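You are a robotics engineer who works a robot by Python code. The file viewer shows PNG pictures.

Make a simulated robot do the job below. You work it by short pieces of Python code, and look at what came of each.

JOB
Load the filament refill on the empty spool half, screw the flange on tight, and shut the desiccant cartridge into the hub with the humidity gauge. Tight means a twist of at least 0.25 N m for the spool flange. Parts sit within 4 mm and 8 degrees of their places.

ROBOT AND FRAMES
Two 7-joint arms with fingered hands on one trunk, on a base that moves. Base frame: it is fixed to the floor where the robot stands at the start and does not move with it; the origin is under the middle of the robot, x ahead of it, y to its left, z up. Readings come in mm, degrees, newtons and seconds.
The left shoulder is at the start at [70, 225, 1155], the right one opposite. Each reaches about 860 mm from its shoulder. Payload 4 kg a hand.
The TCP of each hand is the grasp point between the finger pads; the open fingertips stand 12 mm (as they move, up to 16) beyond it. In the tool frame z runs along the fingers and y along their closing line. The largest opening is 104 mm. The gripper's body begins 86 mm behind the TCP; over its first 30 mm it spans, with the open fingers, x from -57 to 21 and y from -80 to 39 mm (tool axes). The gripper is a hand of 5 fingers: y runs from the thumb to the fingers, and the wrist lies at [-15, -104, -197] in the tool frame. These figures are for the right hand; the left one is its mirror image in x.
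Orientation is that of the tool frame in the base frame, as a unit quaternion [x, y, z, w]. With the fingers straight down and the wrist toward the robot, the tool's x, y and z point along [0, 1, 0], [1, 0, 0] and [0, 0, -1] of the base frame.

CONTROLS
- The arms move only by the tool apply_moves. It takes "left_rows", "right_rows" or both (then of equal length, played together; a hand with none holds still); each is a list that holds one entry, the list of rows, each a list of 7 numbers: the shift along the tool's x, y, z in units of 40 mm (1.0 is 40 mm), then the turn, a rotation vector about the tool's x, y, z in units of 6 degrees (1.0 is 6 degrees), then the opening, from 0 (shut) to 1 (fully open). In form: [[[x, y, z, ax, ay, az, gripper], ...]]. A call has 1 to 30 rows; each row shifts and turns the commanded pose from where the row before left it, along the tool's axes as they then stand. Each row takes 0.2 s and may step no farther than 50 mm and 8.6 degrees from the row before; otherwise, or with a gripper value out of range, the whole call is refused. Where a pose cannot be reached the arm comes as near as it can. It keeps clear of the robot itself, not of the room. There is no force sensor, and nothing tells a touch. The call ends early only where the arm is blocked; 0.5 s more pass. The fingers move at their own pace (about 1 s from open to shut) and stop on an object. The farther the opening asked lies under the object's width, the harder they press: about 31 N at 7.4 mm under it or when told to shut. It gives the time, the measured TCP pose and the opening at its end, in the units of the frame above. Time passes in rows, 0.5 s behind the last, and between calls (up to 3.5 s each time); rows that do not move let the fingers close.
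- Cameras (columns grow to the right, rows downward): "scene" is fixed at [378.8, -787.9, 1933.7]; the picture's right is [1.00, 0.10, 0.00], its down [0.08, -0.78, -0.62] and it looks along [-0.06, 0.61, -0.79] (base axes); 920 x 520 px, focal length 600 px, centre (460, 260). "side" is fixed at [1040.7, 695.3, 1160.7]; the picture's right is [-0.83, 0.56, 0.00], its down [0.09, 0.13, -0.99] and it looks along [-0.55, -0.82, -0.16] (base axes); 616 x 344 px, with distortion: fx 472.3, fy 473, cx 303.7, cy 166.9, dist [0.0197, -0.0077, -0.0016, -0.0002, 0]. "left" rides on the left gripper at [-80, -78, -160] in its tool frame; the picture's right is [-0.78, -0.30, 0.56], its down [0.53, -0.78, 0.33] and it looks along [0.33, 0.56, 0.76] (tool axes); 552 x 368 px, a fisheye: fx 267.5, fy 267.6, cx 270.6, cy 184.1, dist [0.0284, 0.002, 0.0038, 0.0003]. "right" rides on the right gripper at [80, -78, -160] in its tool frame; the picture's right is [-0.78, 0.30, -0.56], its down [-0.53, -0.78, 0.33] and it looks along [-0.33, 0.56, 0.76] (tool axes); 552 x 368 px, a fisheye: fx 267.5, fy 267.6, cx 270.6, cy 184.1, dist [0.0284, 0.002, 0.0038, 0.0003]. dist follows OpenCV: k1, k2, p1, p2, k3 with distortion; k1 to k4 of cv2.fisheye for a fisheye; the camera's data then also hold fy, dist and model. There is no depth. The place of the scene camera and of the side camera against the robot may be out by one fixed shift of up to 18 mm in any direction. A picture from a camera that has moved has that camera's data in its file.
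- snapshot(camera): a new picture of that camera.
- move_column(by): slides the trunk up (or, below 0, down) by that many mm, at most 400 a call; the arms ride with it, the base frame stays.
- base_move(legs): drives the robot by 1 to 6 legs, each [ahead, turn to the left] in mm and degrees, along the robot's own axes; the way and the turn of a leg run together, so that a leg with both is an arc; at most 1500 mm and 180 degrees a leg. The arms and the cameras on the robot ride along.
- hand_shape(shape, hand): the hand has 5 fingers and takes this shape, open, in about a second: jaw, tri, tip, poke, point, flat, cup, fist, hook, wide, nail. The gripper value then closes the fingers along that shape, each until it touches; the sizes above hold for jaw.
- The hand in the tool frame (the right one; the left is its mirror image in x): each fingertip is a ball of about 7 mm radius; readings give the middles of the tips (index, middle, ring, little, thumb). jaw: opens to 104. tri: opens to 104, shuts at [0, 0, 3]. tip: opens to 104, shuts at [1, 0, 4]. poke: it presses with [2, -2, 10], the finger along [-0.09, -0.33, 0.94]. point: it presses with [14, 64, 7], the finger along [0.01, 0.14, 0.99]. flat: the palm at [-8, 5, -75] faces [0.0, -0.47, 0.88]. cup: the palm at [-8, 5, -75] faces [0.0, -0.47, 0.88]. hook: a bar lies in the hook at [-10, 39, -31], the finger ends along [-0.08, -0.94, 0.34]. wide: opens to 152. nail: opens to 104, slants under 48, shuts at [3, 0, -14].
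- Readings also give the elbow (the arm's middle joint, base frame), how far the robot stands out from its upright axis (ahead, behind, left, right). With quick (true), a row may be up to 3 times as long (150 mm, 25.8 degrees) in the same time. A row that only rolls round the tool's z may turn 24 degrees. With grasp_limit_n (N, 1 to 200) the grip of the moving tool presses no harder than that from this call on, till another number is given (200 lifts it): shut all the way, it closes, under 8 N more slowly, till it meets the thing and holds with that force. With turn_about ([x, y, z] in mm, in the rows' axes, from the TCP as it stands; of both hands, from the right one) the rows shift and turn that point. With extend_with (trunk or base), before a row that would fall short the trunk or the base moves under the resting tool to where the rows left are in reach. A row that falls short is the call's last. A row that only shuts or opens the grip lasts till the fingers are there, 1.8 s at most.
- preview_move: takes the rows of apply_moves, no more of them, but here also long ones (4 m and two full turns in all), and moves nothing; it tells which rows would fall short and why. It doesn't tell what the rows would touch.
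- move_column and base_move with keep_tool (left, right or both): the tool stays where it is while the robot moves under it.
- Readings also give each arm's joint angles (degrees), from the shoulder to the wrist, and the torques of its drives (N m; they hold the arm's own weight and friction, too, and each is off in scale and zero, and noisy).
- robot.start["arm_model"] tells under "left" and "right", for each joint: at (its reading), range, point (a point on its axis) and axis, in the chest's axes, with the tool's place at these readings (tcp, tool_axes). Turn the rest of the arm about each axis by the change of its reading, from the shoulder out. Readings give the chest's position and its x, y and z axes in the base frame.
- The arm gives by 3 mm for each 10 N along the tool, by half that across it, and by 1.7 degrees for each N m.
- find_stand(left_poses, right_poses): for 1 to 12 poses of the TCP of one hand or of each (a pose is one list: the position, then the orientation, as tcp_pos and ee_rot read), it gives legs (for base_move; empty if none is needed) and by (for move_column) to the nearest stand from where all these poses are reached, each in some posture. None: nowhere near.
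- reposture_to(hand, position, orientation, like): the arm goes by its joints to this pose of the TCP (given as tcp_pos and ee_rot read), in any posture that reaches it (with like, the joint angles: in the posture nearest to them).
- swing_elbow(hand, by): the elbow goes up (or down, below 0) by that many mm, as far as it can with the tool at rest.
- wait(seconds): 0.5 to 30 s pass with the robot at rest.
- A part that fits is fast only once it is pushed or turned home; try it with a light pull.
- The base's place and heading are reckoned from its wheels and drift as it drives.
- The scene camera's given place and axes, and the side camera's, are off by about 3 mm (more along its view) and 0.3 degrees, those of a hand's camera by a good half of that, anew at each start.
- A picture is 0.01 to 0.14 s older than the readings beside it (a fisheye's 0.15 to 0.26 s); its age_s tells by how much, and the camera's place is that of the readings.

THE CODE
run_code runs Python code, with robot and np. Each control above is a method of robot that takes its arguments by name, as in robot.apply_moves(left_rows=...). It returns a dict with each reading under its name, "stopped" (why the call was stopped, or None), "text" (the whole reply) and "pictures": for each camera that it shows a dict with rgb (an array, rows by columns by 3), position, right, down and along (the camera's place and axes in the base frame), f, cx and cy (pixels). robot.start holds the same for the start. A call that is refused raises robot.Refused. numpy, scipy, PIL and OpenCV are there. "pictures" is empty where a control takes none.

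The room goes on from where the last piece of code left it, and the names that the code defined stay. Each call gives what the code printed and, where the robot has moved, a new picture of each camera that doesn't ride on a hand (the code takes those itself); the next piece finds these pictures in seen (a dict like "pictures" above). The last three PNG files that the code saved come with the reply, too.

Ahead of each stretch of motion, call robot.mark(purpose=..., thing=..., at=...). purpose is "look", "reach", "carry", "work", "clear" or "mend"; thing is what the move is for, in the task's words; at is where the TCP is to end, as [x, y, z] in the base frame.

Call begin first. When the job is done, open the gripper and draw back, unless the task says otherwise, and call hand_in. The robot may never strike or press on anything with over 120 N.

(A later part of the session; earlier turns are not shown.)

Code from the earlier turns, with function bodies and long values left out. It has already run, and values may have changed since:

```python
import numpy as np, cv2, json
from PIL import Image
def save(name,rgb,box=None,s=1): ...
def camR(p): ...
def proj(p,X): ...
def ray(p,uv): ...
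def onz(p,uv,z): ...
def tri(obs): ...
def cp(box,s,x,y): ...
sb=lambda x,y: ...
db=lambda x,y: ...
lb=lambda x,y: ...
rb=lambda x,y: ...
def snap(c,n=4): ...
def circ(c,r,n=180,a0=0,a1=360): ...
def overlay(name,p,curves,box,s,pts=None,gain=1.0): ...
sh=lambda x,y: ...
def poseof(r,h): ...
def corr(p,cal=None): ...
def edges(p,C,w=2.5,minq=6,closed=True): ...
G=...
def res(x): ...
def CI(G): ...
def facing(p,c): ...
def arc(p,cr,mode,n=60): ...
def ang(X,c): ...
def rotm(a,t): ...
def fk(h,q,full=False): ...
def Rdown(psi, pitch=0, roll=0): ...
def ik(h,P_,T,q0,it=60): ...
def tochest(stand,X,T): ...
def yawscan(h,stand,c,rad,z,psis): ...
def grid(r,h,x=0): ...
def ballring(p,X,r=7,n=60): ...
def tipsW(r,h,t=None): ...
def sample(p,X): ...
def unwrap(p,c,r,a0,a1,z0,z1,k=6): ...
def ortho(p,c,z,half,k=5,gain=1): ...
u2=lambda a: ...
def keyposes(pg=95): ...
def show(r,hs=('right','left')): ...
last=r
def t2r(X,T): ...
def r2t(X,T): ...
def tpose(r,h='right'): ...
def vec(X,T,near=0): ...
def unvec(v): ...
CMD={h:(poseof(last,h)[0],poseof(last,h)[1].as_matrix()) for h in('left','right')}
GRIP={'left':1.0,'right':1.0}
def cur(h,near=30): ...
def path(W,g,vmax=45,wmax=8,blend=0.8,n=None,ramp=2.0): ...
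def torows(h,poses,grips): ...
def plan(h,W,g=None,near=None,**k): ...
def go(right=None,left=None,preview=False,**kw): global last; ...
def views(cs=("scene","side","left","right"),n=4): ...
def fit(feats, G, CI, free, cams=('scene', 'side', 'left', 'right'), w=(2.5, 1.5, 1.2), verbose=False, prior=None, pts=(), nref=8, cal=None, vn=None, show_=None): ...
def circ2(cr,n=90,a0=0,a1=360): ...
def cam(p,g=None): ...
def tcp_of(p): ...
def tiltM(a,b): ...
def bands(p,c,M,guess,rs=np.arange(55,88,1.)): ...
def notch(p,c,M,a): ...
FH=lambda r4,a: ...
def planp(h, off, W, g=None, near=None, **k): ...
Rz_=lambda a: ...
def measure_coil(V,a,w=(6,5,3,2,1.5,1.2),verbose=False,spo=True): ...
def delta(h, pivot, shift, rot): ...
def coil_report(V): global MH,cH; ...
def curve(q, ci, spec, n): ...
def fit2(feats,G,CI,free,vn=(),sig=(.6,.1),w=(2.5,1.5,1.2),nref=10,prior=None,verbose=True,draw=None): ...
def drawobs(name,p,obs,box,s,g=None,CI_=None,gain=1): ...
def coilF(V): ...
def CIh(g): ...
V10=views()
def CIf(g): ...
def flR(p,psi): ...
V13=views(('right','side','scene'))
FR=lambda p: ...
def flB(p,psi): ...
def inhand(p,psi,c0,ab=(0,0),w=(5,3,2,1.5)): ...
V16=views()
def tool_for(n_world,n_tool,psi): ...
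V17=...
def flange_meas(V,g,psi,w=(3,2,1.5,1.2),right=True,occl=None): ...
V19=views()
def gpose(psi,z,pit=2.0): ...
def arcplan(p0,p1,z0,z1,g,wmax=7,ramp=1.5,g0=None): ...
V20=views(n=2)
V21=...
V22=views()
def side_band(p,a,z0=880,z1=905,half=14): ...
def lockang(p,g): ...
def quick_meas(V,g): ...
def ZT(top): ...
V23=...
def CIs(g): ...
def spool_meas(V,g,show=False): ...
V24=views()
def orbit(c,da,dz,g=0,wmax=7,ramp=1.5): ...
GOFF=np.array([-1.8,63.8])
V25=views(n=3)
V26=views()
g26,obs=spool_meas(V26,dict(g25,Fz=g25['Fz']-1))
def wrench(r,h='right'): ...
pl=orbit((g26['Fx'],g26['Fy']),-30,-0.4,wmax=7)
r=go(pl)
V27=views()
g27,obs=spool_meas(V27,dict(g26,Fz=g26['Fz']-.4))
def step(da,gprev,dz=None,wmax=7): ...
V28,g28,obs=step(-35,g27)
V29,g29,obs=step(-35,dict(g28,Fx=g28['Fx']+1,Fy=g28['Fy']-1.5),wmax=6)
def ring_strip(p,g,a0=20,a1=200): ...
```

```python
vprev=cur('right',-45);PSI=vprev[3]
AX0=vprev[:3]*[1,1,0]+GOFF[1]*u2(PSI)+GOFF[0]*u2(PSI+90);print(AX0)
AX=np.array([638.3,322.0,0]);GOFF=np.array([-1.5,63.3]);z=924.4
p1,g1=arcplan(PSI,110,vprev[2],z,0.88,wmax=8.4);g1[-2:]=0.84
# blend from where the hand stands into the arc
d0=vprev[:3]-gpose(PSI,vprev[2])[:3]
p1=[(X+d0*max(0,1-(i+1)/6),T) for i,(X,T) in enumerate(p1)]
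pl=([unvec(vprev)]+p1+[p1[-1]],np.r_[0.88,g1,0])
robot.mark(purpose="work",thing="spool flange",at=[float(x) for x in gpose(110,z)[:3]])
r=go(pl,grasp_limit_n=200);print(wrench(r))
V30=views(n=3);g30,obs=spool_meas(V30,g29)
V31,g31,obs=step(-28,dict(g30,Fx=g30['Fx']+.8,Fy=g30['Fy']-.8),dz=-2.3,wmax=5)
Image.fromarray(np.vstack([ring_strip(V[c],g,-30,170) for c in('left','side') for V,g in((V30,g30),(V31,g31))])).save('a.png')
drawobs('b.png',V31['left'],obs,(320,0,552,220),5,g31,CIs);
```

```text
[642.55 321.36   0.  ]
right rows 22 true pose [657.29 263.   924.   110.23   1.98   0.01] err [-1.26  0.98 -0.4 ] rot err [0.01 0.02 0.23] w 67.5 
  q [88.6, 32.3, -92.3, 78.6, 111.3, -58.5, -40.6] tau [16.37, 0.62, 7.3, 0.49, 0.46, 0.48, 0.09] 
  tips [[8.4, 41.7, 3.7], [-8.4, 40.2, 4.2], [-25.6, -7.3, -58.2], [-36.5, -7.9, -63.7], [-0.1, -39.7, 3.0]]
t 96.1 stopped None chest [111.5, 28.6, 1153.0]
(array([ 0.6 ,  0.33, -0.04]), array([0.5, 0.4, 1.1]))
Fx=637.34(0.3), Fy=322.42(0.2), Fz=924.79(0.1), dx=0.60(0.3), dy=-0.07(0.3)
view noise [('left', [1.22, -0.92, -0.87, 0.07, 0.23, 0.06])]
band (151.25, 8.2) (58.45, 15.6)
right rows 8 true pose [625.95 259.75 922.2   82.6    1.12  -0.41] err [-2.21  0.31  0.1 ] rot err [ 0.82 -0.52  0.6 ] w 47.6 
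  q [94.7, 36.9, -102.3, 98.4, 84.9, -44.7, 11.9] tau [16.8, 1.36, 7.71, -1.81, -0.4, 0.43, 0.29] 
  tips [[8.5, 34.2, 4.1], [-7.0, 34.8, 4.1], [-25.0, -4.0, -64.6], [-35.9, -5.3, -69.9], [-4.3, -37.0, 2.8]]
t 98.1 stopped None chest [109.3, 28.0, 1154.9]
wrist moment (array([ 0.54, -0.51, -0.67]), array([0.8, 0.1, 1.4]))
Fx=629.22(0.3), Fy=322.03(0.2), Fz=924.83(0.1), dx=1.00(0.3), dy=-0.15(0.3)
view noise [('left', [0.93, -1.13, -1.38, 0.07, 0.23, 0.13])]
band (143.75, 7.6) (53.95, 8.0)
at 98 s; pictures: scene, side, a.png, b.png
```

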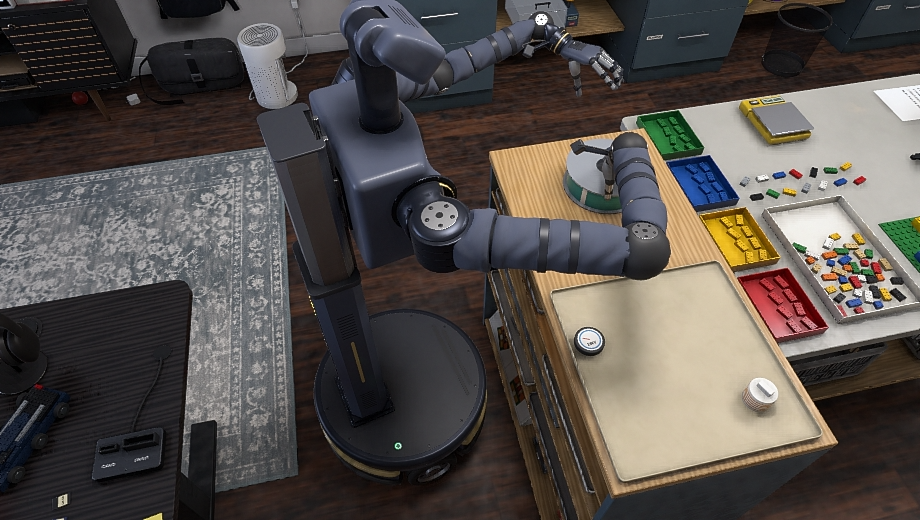

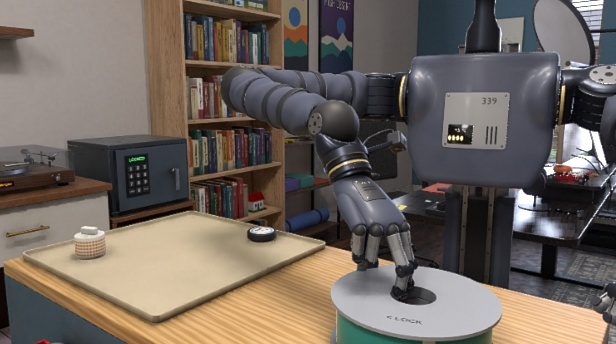

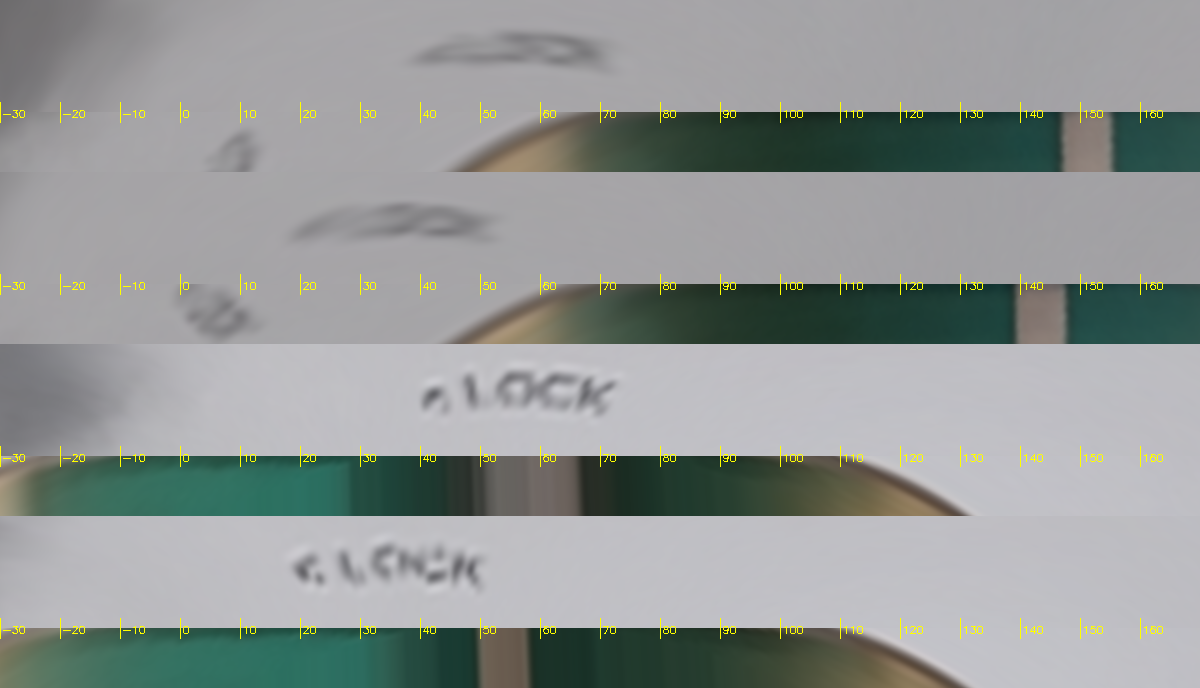

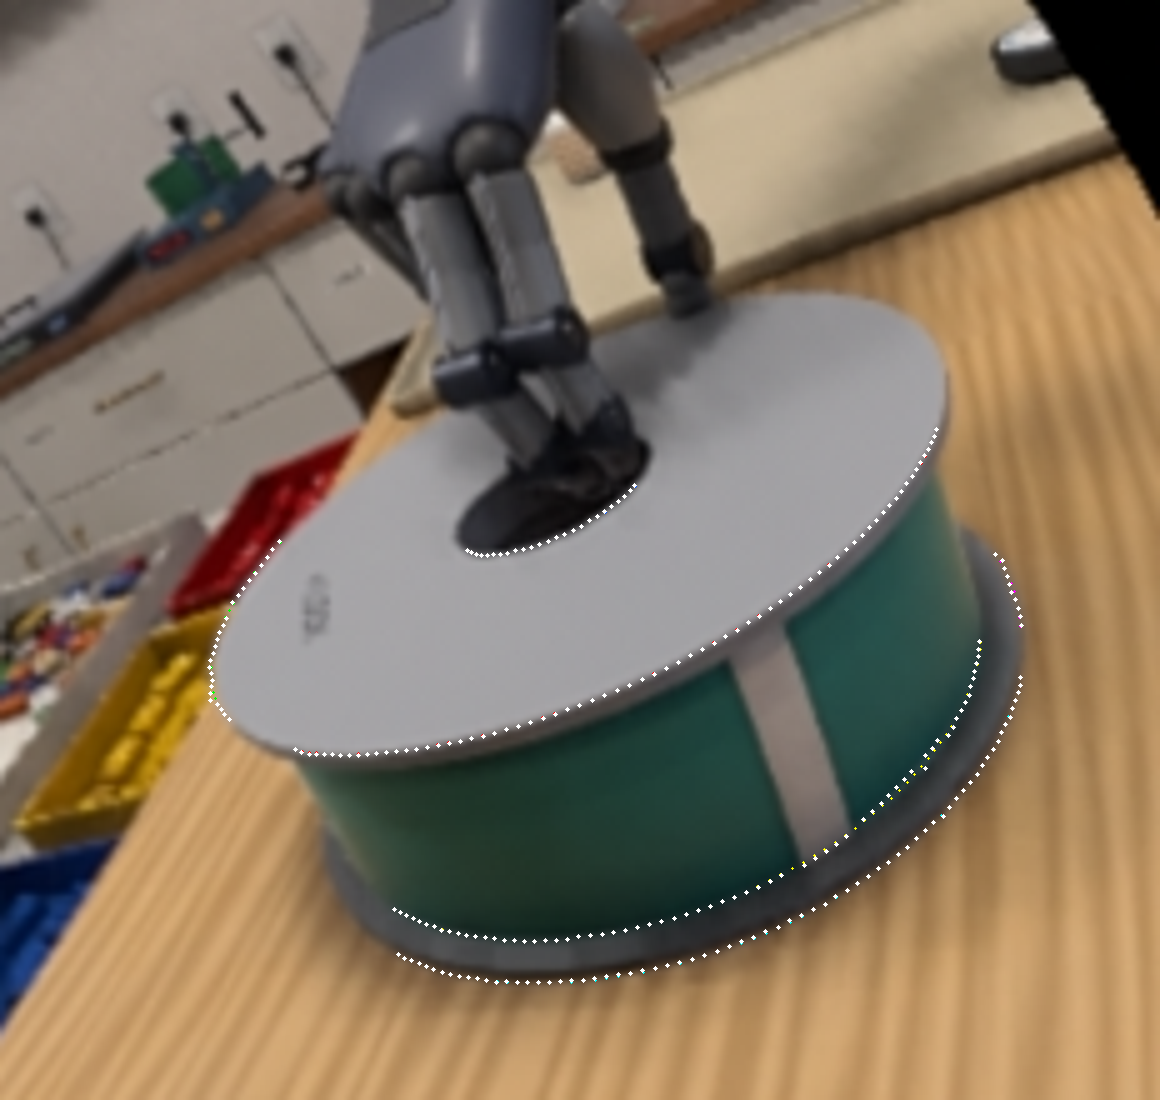

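```python
ims=[]
for V,gg in((V30,g30),(V31,g31)):
    p=V['right'];q=cam(p);X,T=tcp_of(p);tips=np.array(p['r']['right_fingertips'])@T.T+X
    g2,_,off,_=inhand(p,vec(X,T)[3],(gg['Fx'],gg['Fy'],gg['Fz']),w=(3,2,1.5))
    tt=np.array(p['r']['right_fingertips'])[[0,1,4]]-off
    print('tips: radius',np.linalg.norm(tt[:,:2],axis=1),'depth',tt[:,2]+tt[:,1]*0.02)
    cs=[circ2(CIs(g2)[k],400) for k in('fO','fI')]+[ballring(q,t) for t in tips[[0,1,4]]]
    ims.append(np.hstack([overlay(None,q,cs,(205,245,295,315),7,gain=1.7),overlay(None,q,cs,(245,130,335,200),7,gain=1.7)]))
Image.fromarray(np.vstack(ims)).save('a.png')
save('b.png',np.clip(V31['scene']['rgb']*1.3,0,255),(560,135,660,220),10)
```

```text
right fO_85.02137108562148_270.02137108562147 68/70 0.01 0.10 | right fI_95.02137108562148_220.02137108562147 34/37 -0.00 0.10
Fx=639.53(0.1), Fy=323.97(0.3), Fz=926.06(0.5), Fa=0.10(0.2), Fb=0.02(0.3)
tcp [657.7  263.42 924.66 110.02   1.99   0.1 ] in tool [-3.66 63.02 -3.6 ] [0.002, -0.036, -0.999]
tips: radius [ 24.5   23.31 102.79] depth [6.87 7.34 4.54]
Traceback (most recent call last):
  File "code58", line 8, in <module>
    cs=[circ2(CIs(g2)[k],400) for k in('fO','fI')]+[ballring(q,t) for t in tips[[0,1,4]]]
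              ~~~^^^^
  File "code51", line 3, in CIs
    g=dict(g);g.update(sx=g['Fx'],sy=g['Fy'],Hx=g['Fx']+g['dx'],Hy=g['Fy']+g['dy']);d=CIf(g)
                                                        ~^^^^^^
KeyError: 'dx'
at 98 s; pictures: none, as the robot has not moved
```

```python
G.update(dx=0.6,dy=-0.2)
ims=[]
for V,gg in((V30,g30),(V31,g31)):
    p=V['right'];q=cam(p);X,T=tcp_of(p);tips=np.array(p['r']['right_fingertips'])@T.T+X
    g2,_,off,_=inhand(p,round(vec(X,T)[3]),(gg['Fx'],gg['Fy'],gg['Fz']),w=(3,2,1.5))
    tt=np.array(p['r']['right_fingertips'])[[0,1,4]]-off
    print('tips: radius',np.linalg.norm(tt[:,:2],axis=1),'depth',tt[:,2]+tt[:,1]*0.02)
    cs=[circ2(CIs(g2)[k],400) for k in('fO','fI')]+[ballring(q,t) for t in tips[[0,1,4]]]
    ims.append(np.hstack([overlay(None,q,cs,(205,245,295,315),7,gain=1.7),overlay(None,q,cs,(245,130,335,200),7,gain=1.7)]))
Image.fromarray(np.vstack(ims)).save('a.png')
save('b.png',np.clip(V31['scene']['rgb']*1.3,0,255),(560,135,660,220),10)
```

```text
right fO_85_270 68/70 0.01 0.10 | right fI_95_220 34/37 -0.00 0.10
Fx=639.53(0.1), Fy=323.97(0.3), Fz=926.07(0.5), Fa=0.09(0.2), Fb=0.01(0.3)
tcp [657.7  263.42 924.66 110.02   1.99   0.1 ] in tool [-3.66 63.02 -3.6 ] [0.002, -0.036, -0.999]
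tips: radius [ 24.5   23.31 102.78] depth [6.88 7.35 4.55]
right fO_57_242 63/70 0.00 0.08 | right fI_67_192 38/38 -0.01 0.10
Fx=630.61(0.1), Fy=322.94(0.3), Fz=926.53(0.5), Fa=-0.03(0.3), Fb=0.40(0.2)
tcp [625.81 261.31 923.03  82.48   1.1   -0.2 ] in tool [ 3.29 61.64 -4.7 ] [-0.01, -0.018, -1.0]
tips: radius [27.93 28.75 98.94] depth [8.25 8.26 5.53]
at 98 s; pictures: a.png, b.png
```

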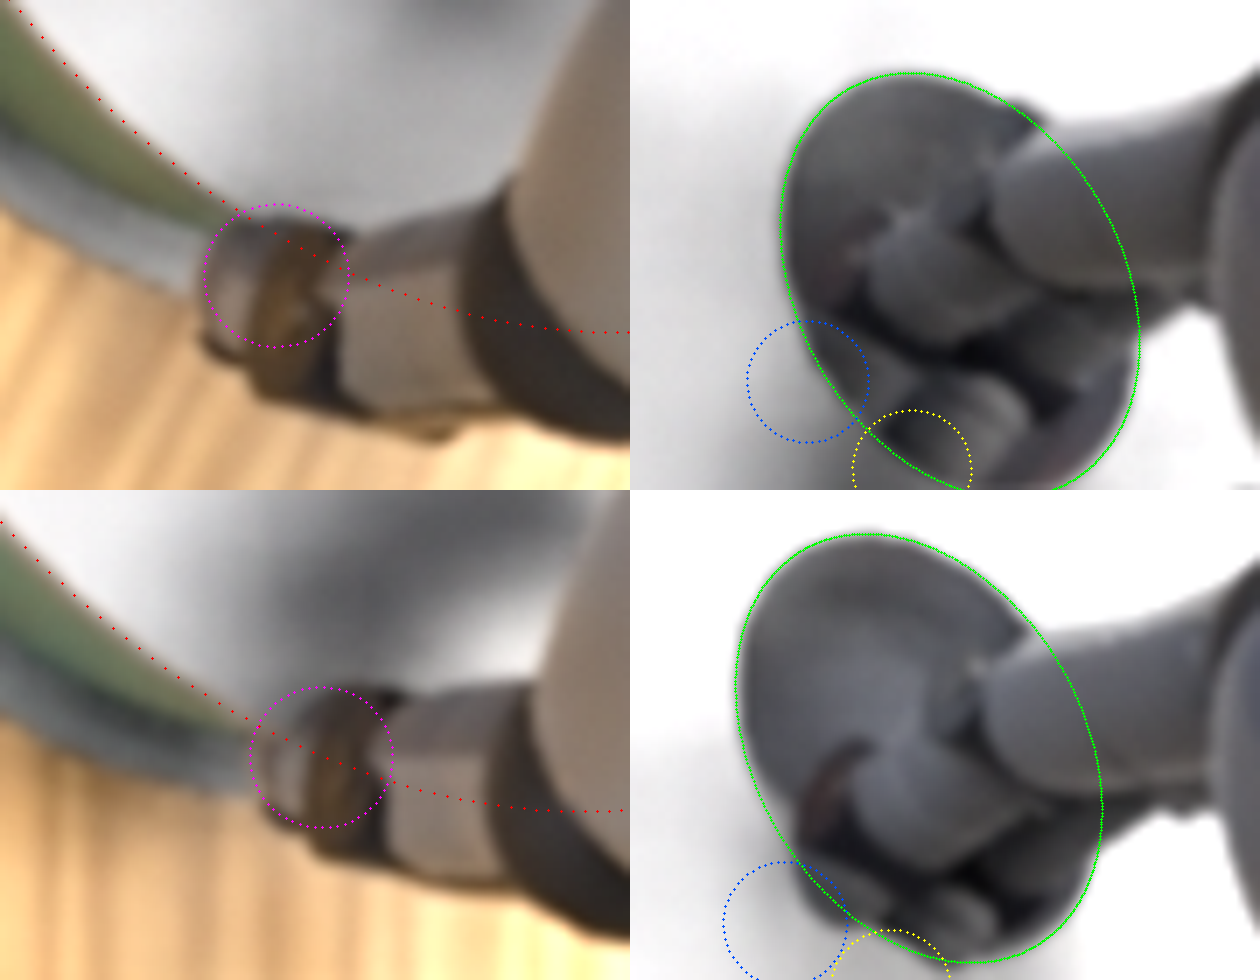

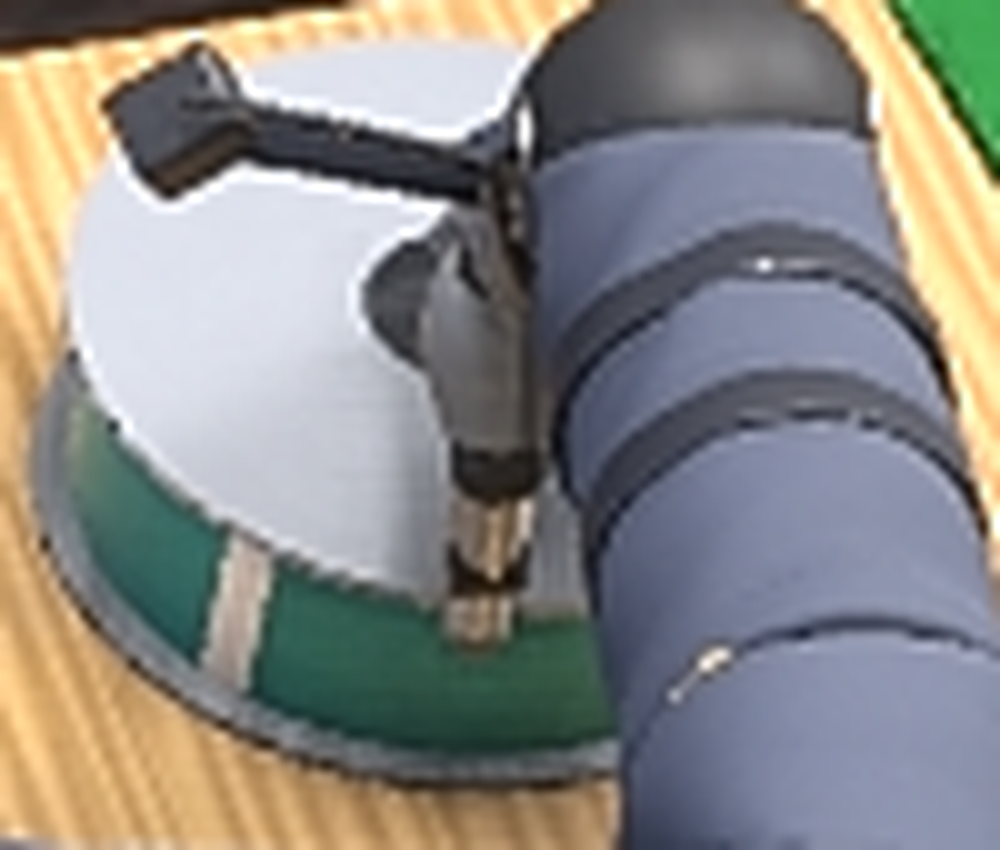

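```python
pl=orbit((g31['Fx']+1,g31['Fy']),-15,0,wmax=4)
X,T=r2t(*CMD['right'])
pl=([(X,T)]*2+pl[0],np.r_[0,0,pl[1]])
robot.mark(purpose="work",thing="spool flange",at=[float(x) for x in pl[0][-1][0]])
r=go(pl,grasp_limit_n=18);print('wrist moment',wrench(r))
V32=views();g32,obs=spool_meas(V32,g31)
def tipsrel(V,gg):
    p=V['right'];X,T=tcp_of(p)
    g2,_,off,_=inhand(p,round(vec(X,T)[3]),(gg['Fx'],gg['Fy'],gg['Fz']),w=(4,3,2,1.5))
    tt=np.array(p['r']['right_fingertips'])[[0,1,4]]-off
    print('tips: radius',np.linalg.norm(tt[:,:2],axis=1),'depth',tt[:,2]+tt[:,1]*0.02)
tipsrel(V32,g32)
Image.fromarray(np.vstack([ring_strip(V[c],g,-30,170) for c in('left','side') for V,g in((V31,g31),(V32,g32))])).save('a.png')
drawobs('b.png',V32['left'],obs,(320,0,552,220),5,g32,CIs);
```

```text
right rows 8 true pose [610.1  263.72 921.8   67.8    1.46  -0.28] err [-1.95  1.63 -0.3 ] rot err [ 0.39 -0.46  0.8 ] w 53.0 
  q [96.1, 35.4, -103.6, 104.8, 69.0, -49.9, 41.2] tau [14.08, 0.7, 6.25, -0.17, 0.04, -0.22, 0.27] 
  tips [[8.5, 34.2, 4.1], [-7.8, 35.9, 4.2], [-25.0, -4.0, -64.6], [-35.9, -5.3, -69.9], [-1.8, -38.0, 3.4]]
t 100.4 stopped None chest [109.4, 28.2, 1154.9]
wrist moment (array([-0.07, -0.04, -0.38]), array([0.6, 0.4, 1.2]))
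Fx=631.01(0.3), Fy=319.69(0.2), Fz=924.72(0.1), dx=-4.28(0.3), dy=-0.61(0.3)
view noise [('left', [1.67, -0.2, -0.53, 0.02, 0.22, 0.11])]
band (165.15, 5.6) (72.44, 10.8)
right fO_43_228 69/70 -0.00 0.09 | right fI_53_178 38/38 -0.01 0.10
Fx=632.93(0.2), Fy=318.99(0.3), Fz=925.01(0.5), Fa=0.03(0.2), Fb=0.33(0.2)
tcp [611.25 262.32 921.59  67.72   1.33  -0.1 ] in tool [ 1.42 60.56 -4.83] [-0.007, -0.022, -1.0]
tips: radius [27.3  26.33 98.62] depth [8.4  8.53 6.26]
at 100 s; pictures: scene, side, a.png, b.png
```

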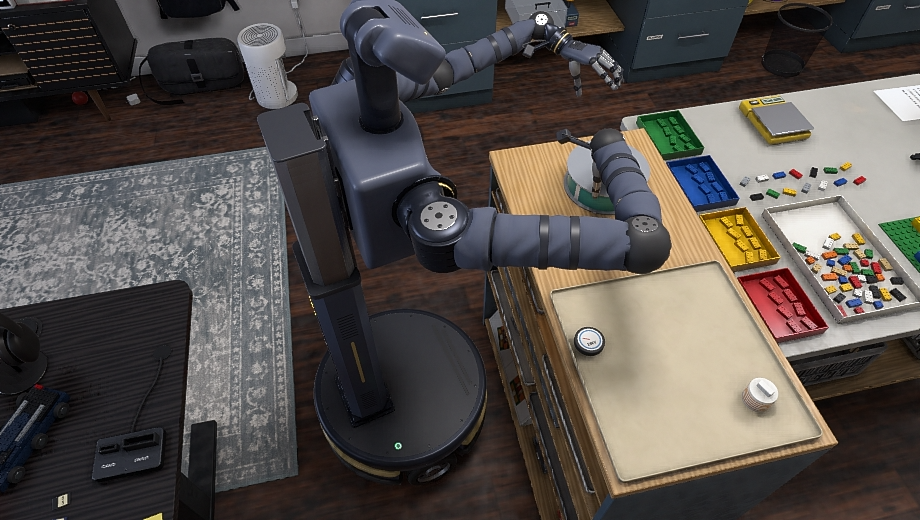

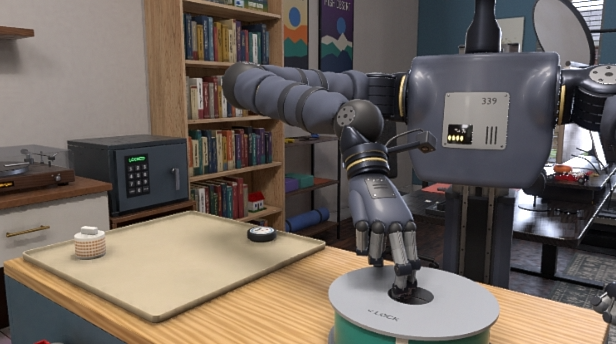

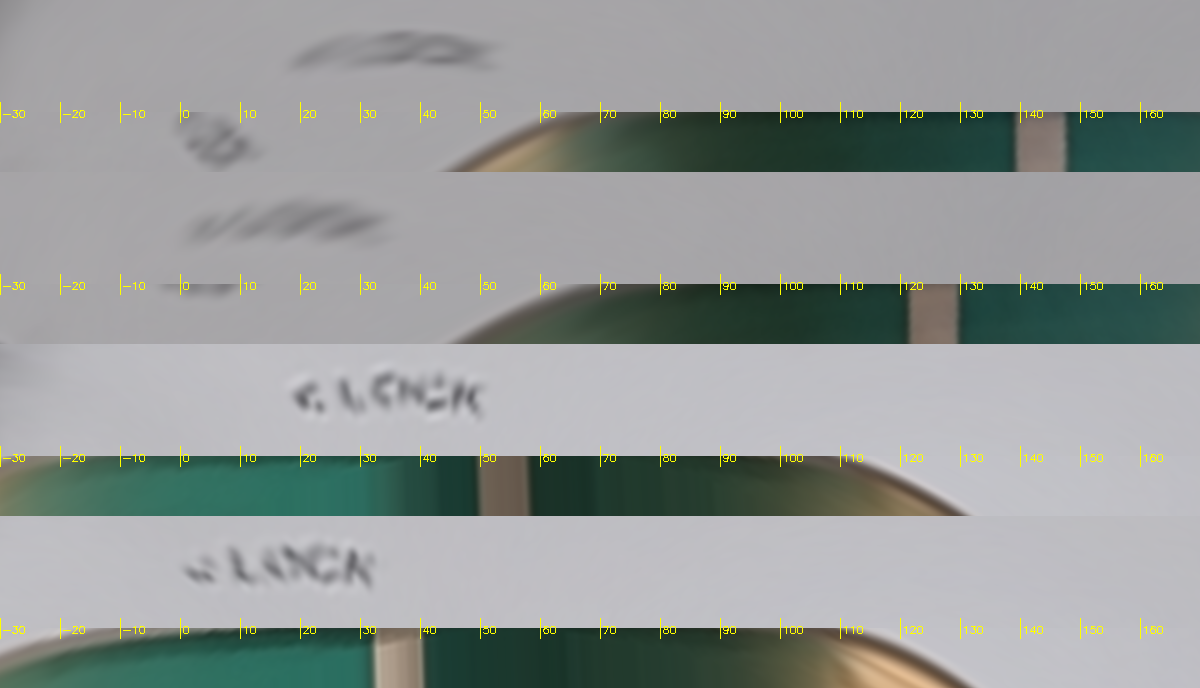

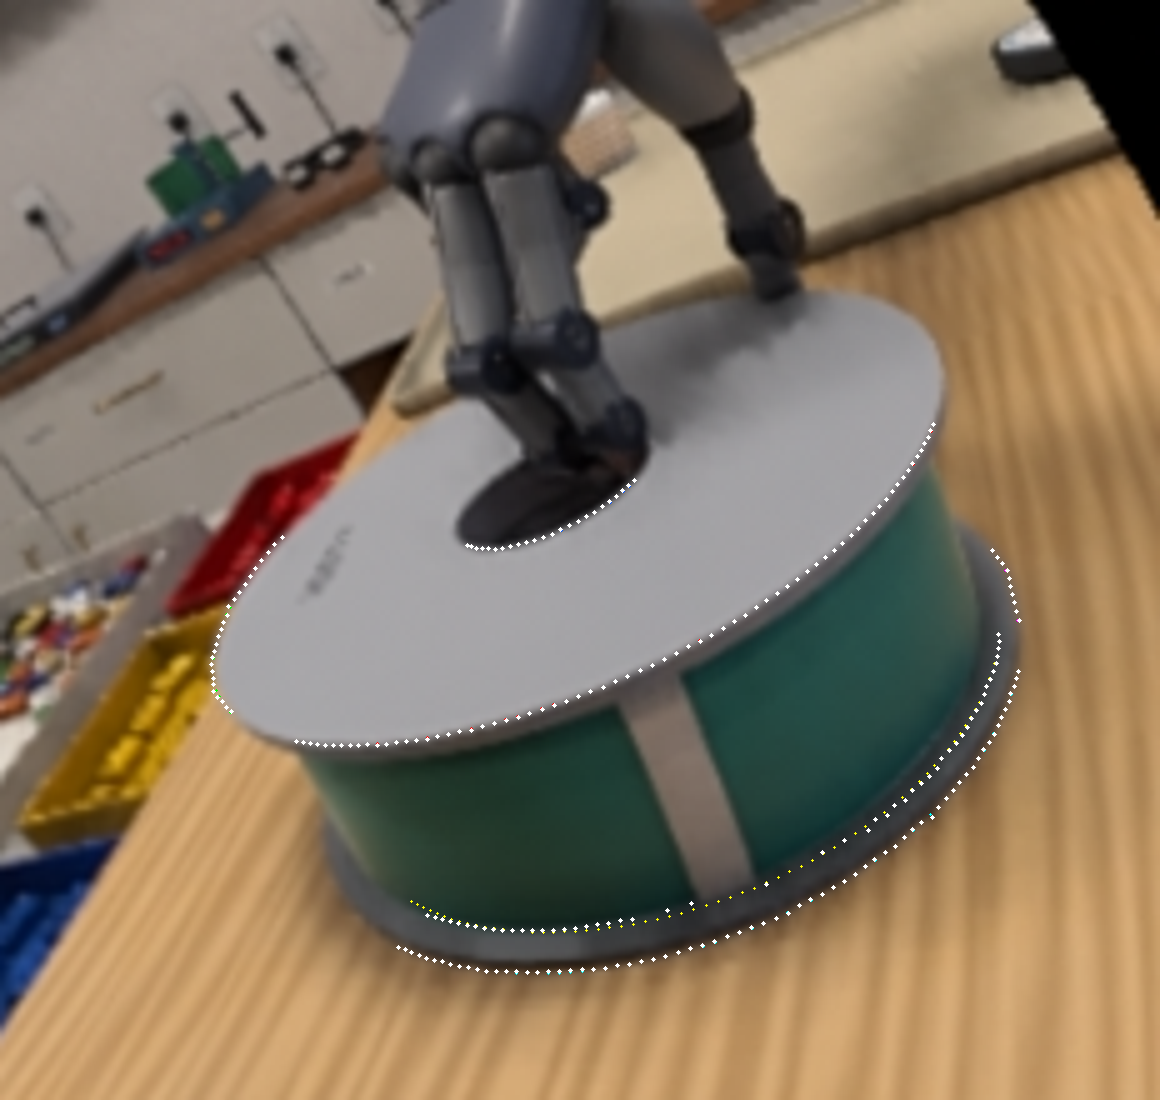

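```python
g32.update(dx=0.8,dy=-0.2)
pl=orbit((g32['Fx']+1,g32['Fy']),26,1.5,wmax=6)
robot.mark(purpose="mend",thing="spool",at=[float(x) for x in pl[0][-1][0]])
r=go(pl);print('wrist moment',wrench(r))
def side_band(p,a,z0=880,z1=905,half=14):
    A=np.arange(a-half,a+half,.1);Zz,Aa=np.meshgrid(np.arange(z0,z1,1.),np.radians(A))
    X=np.stack([G['Hx']+91.5*np.cos(Aa),G['Hy']+91.5*np.sin(Aa),Zz],-1);s=sample(cam(p),X).mean(1);v=s[:,0]-0.5*abs(s[:,0]-s[:,2])*2;m=v>(np.percentile(v,20)+v.max())/2
    return round(float(A[m].mean()),2),round(float(m.sum()*.1),1)
def spool_meas(V,g,show=False,band=140,w=(5,3,2,1.5,1.2)):
    l5,d5,s5=V['left'],V['side'],V['scene']
    F=[(l5,('c','fO',80,180)),(l5,('c','fO',0,60)),(l5,('c','fI',60,170)),(l5,('c','spO',193,212)),(l5,('c','spU',75,185)),
       (d5,('c','fO',-30,110)),(d5,('c','fO',250,300)),(d5,('c','fO',130,165)),(d5,('c','fI',-20,160))]
    g,obs=fit2(F,dict(g,dx=.8,dy=-.2),CIs,['Fx','Fy','Fz'],vn=[l5],sig=(1.0,.15),w=w,verbose=show)
    sv=(G['Hx'],G['Hy']);G['Hx'],G['Hy']=g['Fx']+g['dx'],g['Fy']+g['dy']
    print('band',side_band(l5,band,half=25));G['Hx'],G['Hy']=sv
    return g,obs
V33=views();g33,obs=spool_meas(V33,g32)
tipsrel(V33,g33)
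Image.fromarray(np.vstack([ring_strip(V[c],g,-30,170) for c in('left','side') for V,g in((V32,g32),(V33,g33))])).save('a.png')
drawobs('b.png',V33['left'],obs,(320,0,552,220),5,g33,CIs);
```

```text
right rows 6 true pose [638.85 259.5  923.4   92.8    1.26  -0.08] err [-0.46  0.35 -0.2 ] rot err [ 0.74 -0.03 -0.2 ] w 54.8 
  q [93.3, 36.6, -99.3, 92.2, 98.0, -47.2, -9.9] tau [16.02, -1.21, 7.76, 0.42, 0.37, 0.49, 0.09] 
  tips [[7.1, 34.7, 4.4], [-8.1, 33.7, 3.2], [-25.0, -4.0, -64.6], [-35.9, -5.3, -69.9], [-1.1, -38.5, 3.2]]
t 102.0 stopped None chest [109.3, 28.1, 1149.9]
wrist moment (array([0.54, 0.35, 0.12]), array([0.8, 0.1, 1.3]))
Fx=636.74(0.3), Fy=319.51(0.3), Fz=924.97(0.2)
view noise [('left', [1.17, -0.33, -0.43, -0.02, 0.17, 0.17])]
band (144.6, 8.7)
right fO_68_253 64/70 -0.01 0.12 | right fI_78_203 36/38 -0.02 0.08
Fx=637.71(0.1), Fy=320.52(0.3), Fz=924.85(0.5), Fa=-0.02(0.3), Fb=0.41(0.3)
tcp [638.31 260.31 921.7   92.56   1.34   0.02] in tool [-2.08 60.09 -4.54] [-0.007, -0.023, -1.0]
tips: radius [27.   27.07 98.6 ] depth [8.44 7.22 5.77]
at 102 s; pictures: scene, side, a.png, b.png
```

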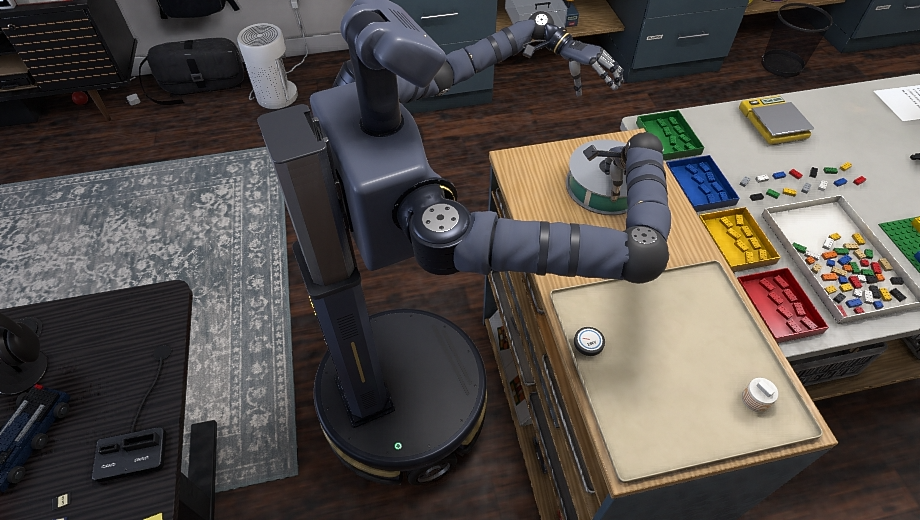

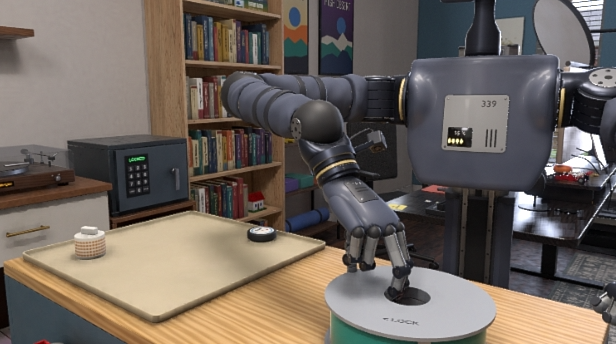

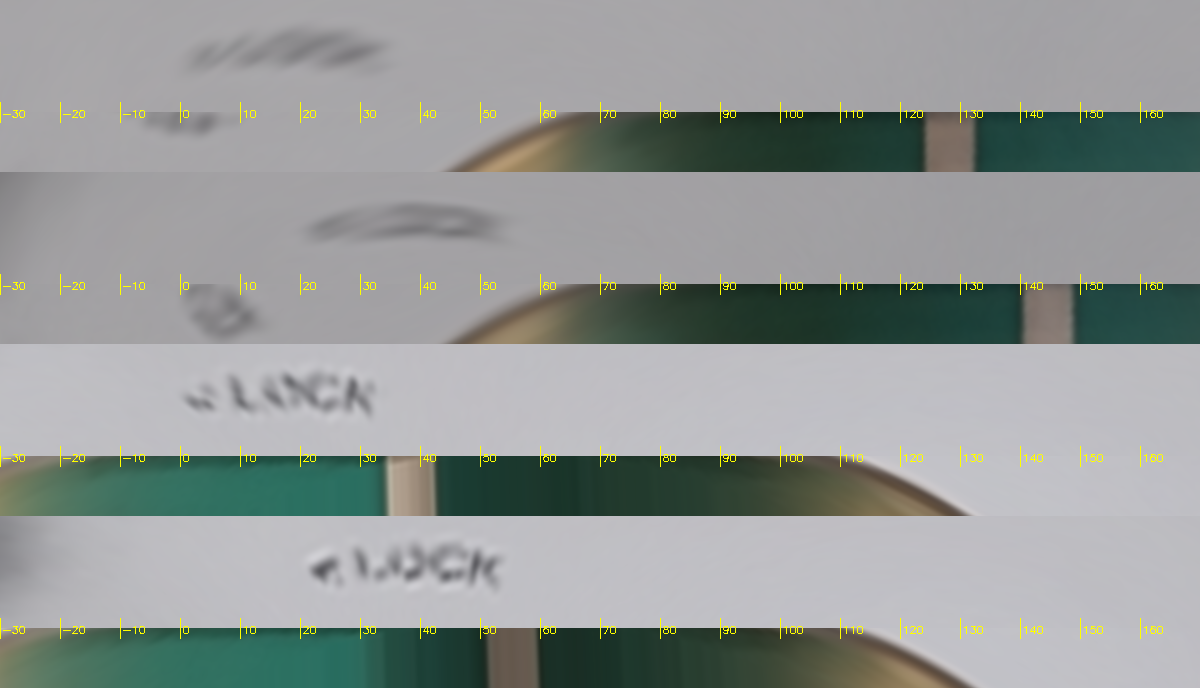

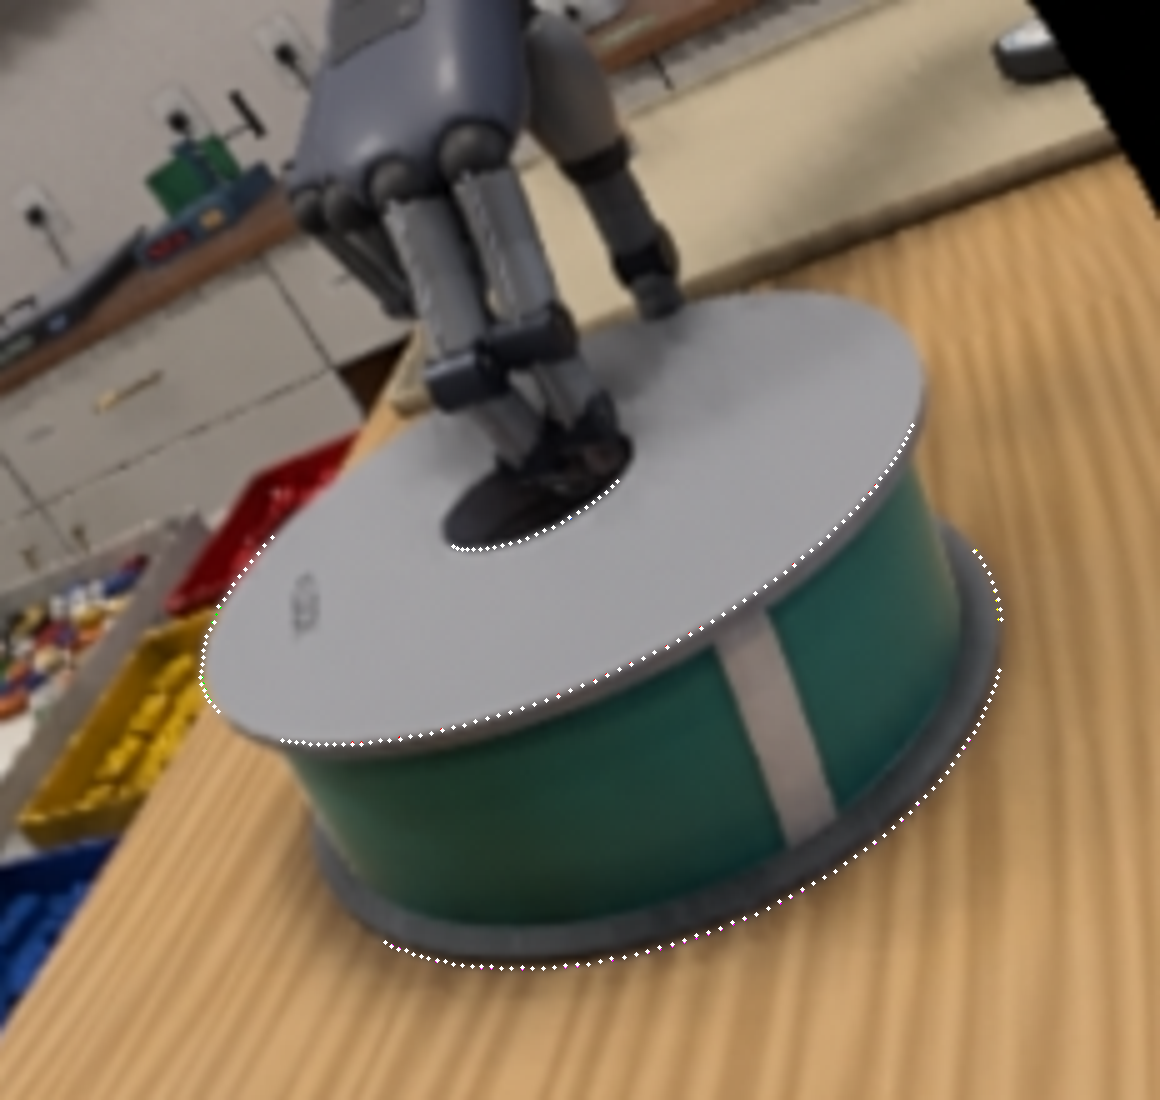

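```python
import inspect
print(CMD, GRIP)
print(last['text'][:3000])
V34=views(['scene','side','left','right'],3)
save('a.png',V34['left']['rgb'],(320,0,552,220),4)
save('b.png',V34['right']['rgb'],(0,0,552,368),2)
save('c.png',V34['side']['rgb'],(310,200,510,344),5)
```

```text
{'left': (array([600.91, 567.1 , 968.67]), array([[ 0.52,  0.7 ,  0.49],
       [ 0.85, -0.43, -0.3 ],
       [ 0.  ,  0.57, -0.82]])), 'right': (array([637.16, 261.35, 923.6 ]), array([[-1.  , -0.06,  0.  ],
       [-0.06,  1.  , -0.03],
       [ 0.  , -0.03, -1.  ]]))} {'left': 1.0, 'right': 0.0}
time_s: 102.0
left_tcp_pos: [601.5, 566.9, 968.5]
left_ee_rot: [0.832, 0.468, 0.148, 0.261]
left_width: 103.5
left_shape: jaw
left_fingertips: [[-5.5, 57.5, 2.0], [11.9, 59.0, 4.8], [27.6, 59.4, -0.2], [44.0, 58.0, -19.0], [0.2, -58.8, 1.7]]
left_joint angles: [55.7, 32.3, -26.7, 58.1, 104.2, -67.5, -64.5]
left_joint torques: [17.62, 3.06, 4.95, 4.58, 0.87, 0.56, 0.01]
left_elbow: [174.5, 529.5, 1009.1]
right_tcp_pos: [636.7, 261.7, 923.4]
right_ee_rot: [-0.03, 0.999, -0.011, 0.001]
right_width: 54.8
right_shape: tri
right_fingertips: [[7.1, 34.7, 4.4], [-8.1, 33.7, 3.2], [-25.0, -4.0, -64.6], [-35.9, -5.3, -69.9], [-1.1, -38.5, 3.2]]
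right_joint angles: [93.3, 36.6, -99.3, 92.2, 98.0, -47.2, -9.9]
right_joint torques: [16.02, -1.21, 7.76, 0.42, 0.37, 0.49, 0.09]
right_elbow: [615.4, -142.6, 1162.2]
right joints allow a turn about the tool's z of: [190.0, -140.0]
trunk travel left (down, up): [-650.0, 290.0]
robot x, y, heading: [110.8, 26.8, 30.8]
stands out: [763.0, 270.0, 469.0, 478.0]
chest position: [109.3, 28.1, 1149.9]
chest axes: [[0.8596, 0.5109, -0.0005], [-0.5109, 0.8596, 0.0002], [0.0005, 0.0001, 1.0]]
at 102 s; pictures: a.png, b.png, c.png
```

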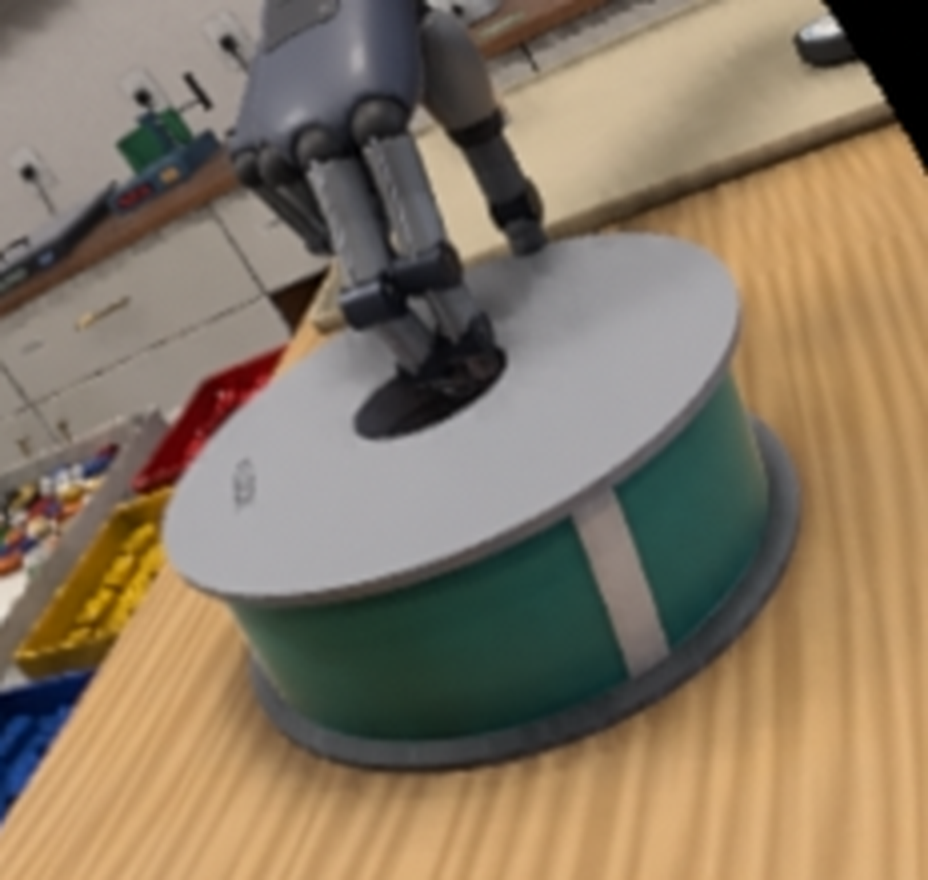

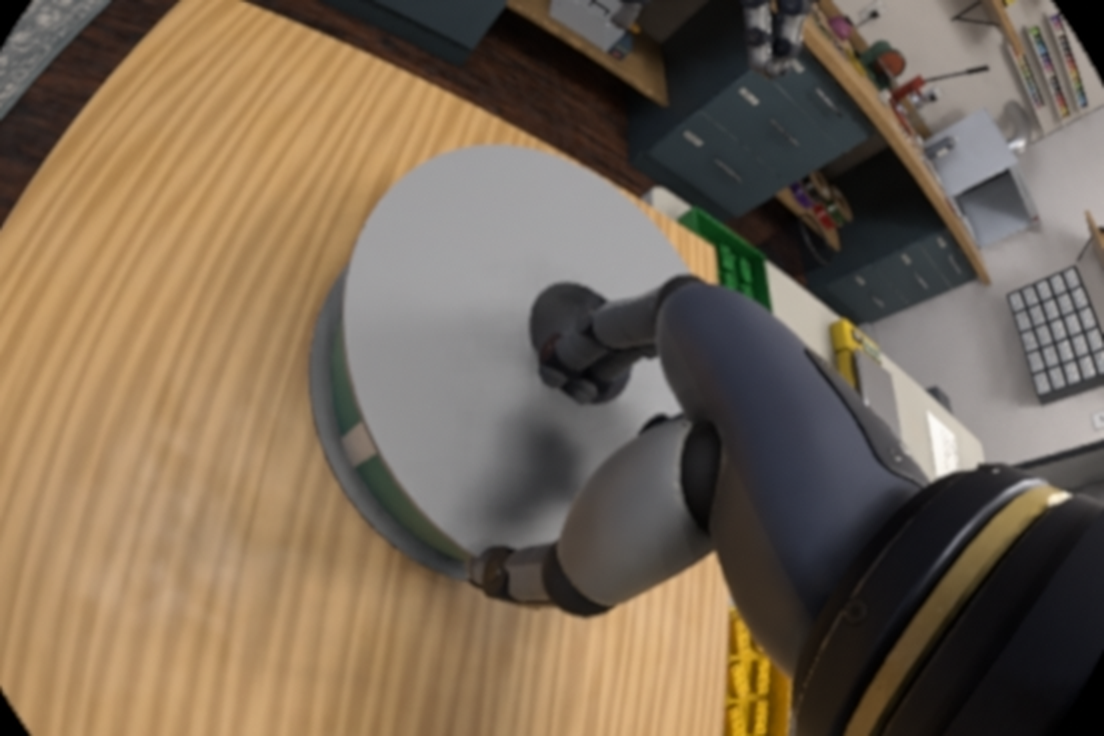

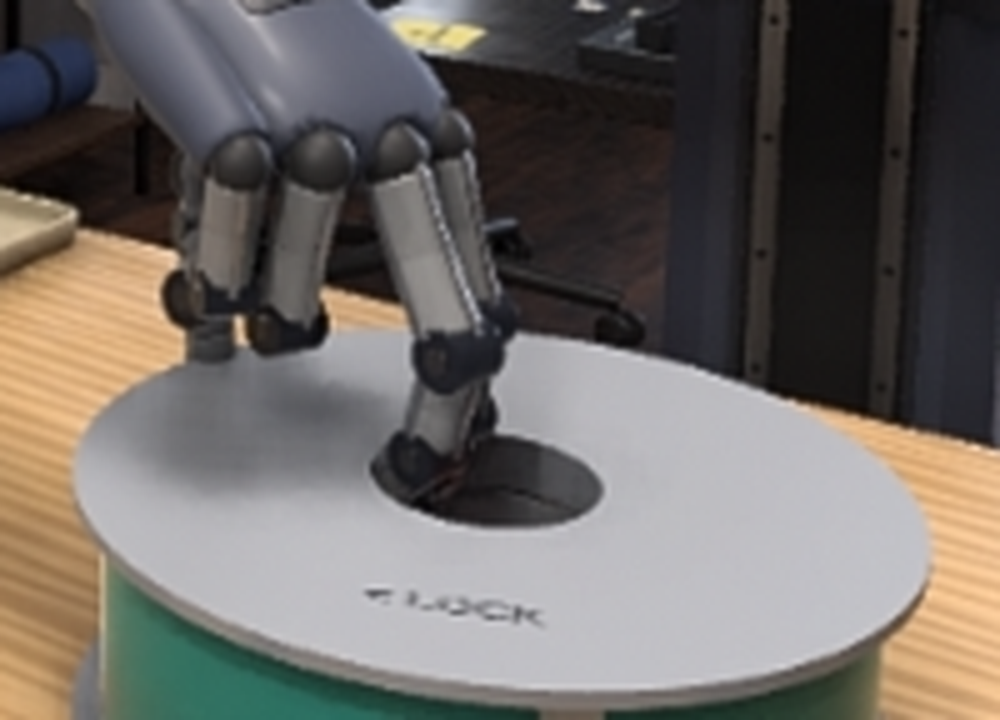

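```python
g34,obs=spool_meas(V34,g33,band=144);print(g34)
cx,cy=g34['Fx']+.8,g34['Fy']+.8
v0=cur('right',93);print(v0)
X,T=unvec(v0)
p1=([(X,T)]*1,[0.72])
W=[[v0[0],v0[1]+1,939,93,1,0],[cx,cy-15,944,93,-.7,0],[cx,cy,938,93,-.7,0]]
pl=plan('right',W,[1,1,1],vmax=16)
P=[(X,T),(X,T)]+pl[0]+[unvec([cx,cy,z,93,-.7,0]) for z in (934,931,928)]
Gs=np.r_[0.65,0.8,np.maximum(pl[1],.85),1,1,1]
for p_,g_ in zip(P,Gs): print(vec(*p_,93),round(g_,2))
```

```text
Fx=636.72(0.3), Fy=319.49(0.3), Fz=924.96(0.2)
view noise [('left', [1.21, -0.33, -0.39, -0.02, 0.17, 0.17])]
band (144.6, 8.7)
{'rx': np.float64(799.9643185648093), 'ry': np.float64(-57.44413605021601), 'rz': np.float64(919.8260877250871), 'rR': np.float64(91.50088775834989), 'rr': np.float64(45.938421038882716), 'fx': np.float64(703.124603678533), 'fy': np.float64(-272.3716010055697), 'fz': np.float64(876.250782922635), 'fR': np.float64(100.05245626272156), 'fr': np.float64(27.311757860321013), 'gx': np.float64(579.3957207158962), 'gy': np.float64(-147.2497018745487), 'gz': np.float64(880.900655595706), 'gr': np.float64(25.66056814914344), 'sx': 643.0, 'sy': 325.3, 'sz': np.float64(862.8234014144255), 'sR': np.float64(100.04335789379518), 'hz': 921.2, 'hR': np.float64(40.87141238955583), 'cx': np.float64(896.0772076806417), 'cy': np.float64(-239.69198250455366), 'cz': np.float64(904.1951352977136), 'cR': np.float64(25.62758384954517), 'rc': np.float64(41.962919122170376), 'rb': np.float64(862.7200009062605), 'hr': 37, 'iz': 903, 'ir': 31, 'cb': np.float64(862.1884784284297), 'gR': 30, 'gb': 862, 'ox': np.float64(-0.772731770016332), 'oy': np.float64(-2.330241243396455), 'oa': np.float64(-0.6401082808415721), 'Hx': 643.67, 'Hy': 324.4, 'Hz': 920.4, 'Ha': 0, 'Hb': 0, 'hgt': 57.1, 'Fx': np.float64(636.7161548237491), 'Fy': np.float64(319.4923450326989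), 'Fz': np.float64(924.9572287364211), 'Fa': 0, 'Fb': 0.1, 'fd': 13.8, 'dx': 0.8, 'dy': -0.2}
[639.31 259.14 923.6   93.     2.     0.  ]
[639.31 259.14 923.6   93.     2.     0.  ] 0.65
[639.31 259.14 923.6   93.     2.     0.  ] 0.8
[639.31 259.39 927.44  93.     1.75   0.  ] 0.85
[639.18 263.24 936.01  93.     1.09   0.  ] 0.85
[638.7  275.42 940.69  93.     0.42   0.  ] 1.0
[638.09 290.73 942.39  93.    -0.15   0.  ] 1.0
[637.63 305.79 942.28  93.    -0.59   0.  ] 1.0
[637.52 316.72 939.43  93.    -0.7    0.  ] 1.0
[637.52 320.29 938.    93.    -0.7    0.  ] 1.0
[637.52 320.29 934.    93.    -0.7    0.  ] 1.0
[637.52 320.29 931.    93.    -0.7    0.  ] 1.0
[637.52 320.29 928.    93.    -0.7    0.  ] 1.0
at 102 s; pictures: none, as the robot has not moved
```

```python
Gs=np.r_[0.8,0.9,np.ones(len(P)-2)]
robot.mark(purpose="reach",thing="spool flange",at=[float(cx),float(cy),928.])
r=go((P,Gs));print(wrench(r))
V35=views();g35,obs=spool_meas(V35,g34,band=144)
save('a.png',V35['left']['rgb'],(320,0,552,220),4)
save('b.png',V35['right']['rgb'],(80,40,400,340),3)
save('c.png',V35['side']['rgb'],(310,200,510,344),5)
```

```text
right rows 12 true pose [635.93 320.64 934.4   93.14  -1.59  -0.63] err [-1.59  0.33  6.4 ] rot err [ 0.92 -0.57  0.14] w 97.2 
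  q [92.8, 27.6, -97.5, 83.1, 99.6, -46.0, -10.9] tau [11.0, -0.99, 2.98, 0.01, -0.06, -0.55, 0.06] 
  tips [[9.1, 57.3, 4.3], [-9.2, 58.7, 3.8], [-24.8, -7.7, -55.1], [-35.7, -7.5, -61.8], [0.2, -60.5, 2.2]]
t 105.9 stopped None chest [108.4, 28.4, 1147.8]
(array([-0.57, -0.02, -0.07]), array([0.9, 0.1, 1.4]))
Fx=636.63(0.3), Fy=319.73(0.3), Fz=924.90(0.2)
view noise [('left', [1.6, -0.25, -0.79, 0.01, 0.23, 0.18])]
band (144.7, 8.7)
at 109 s; pictures: scene, side, a.png, b.png, c.png
```

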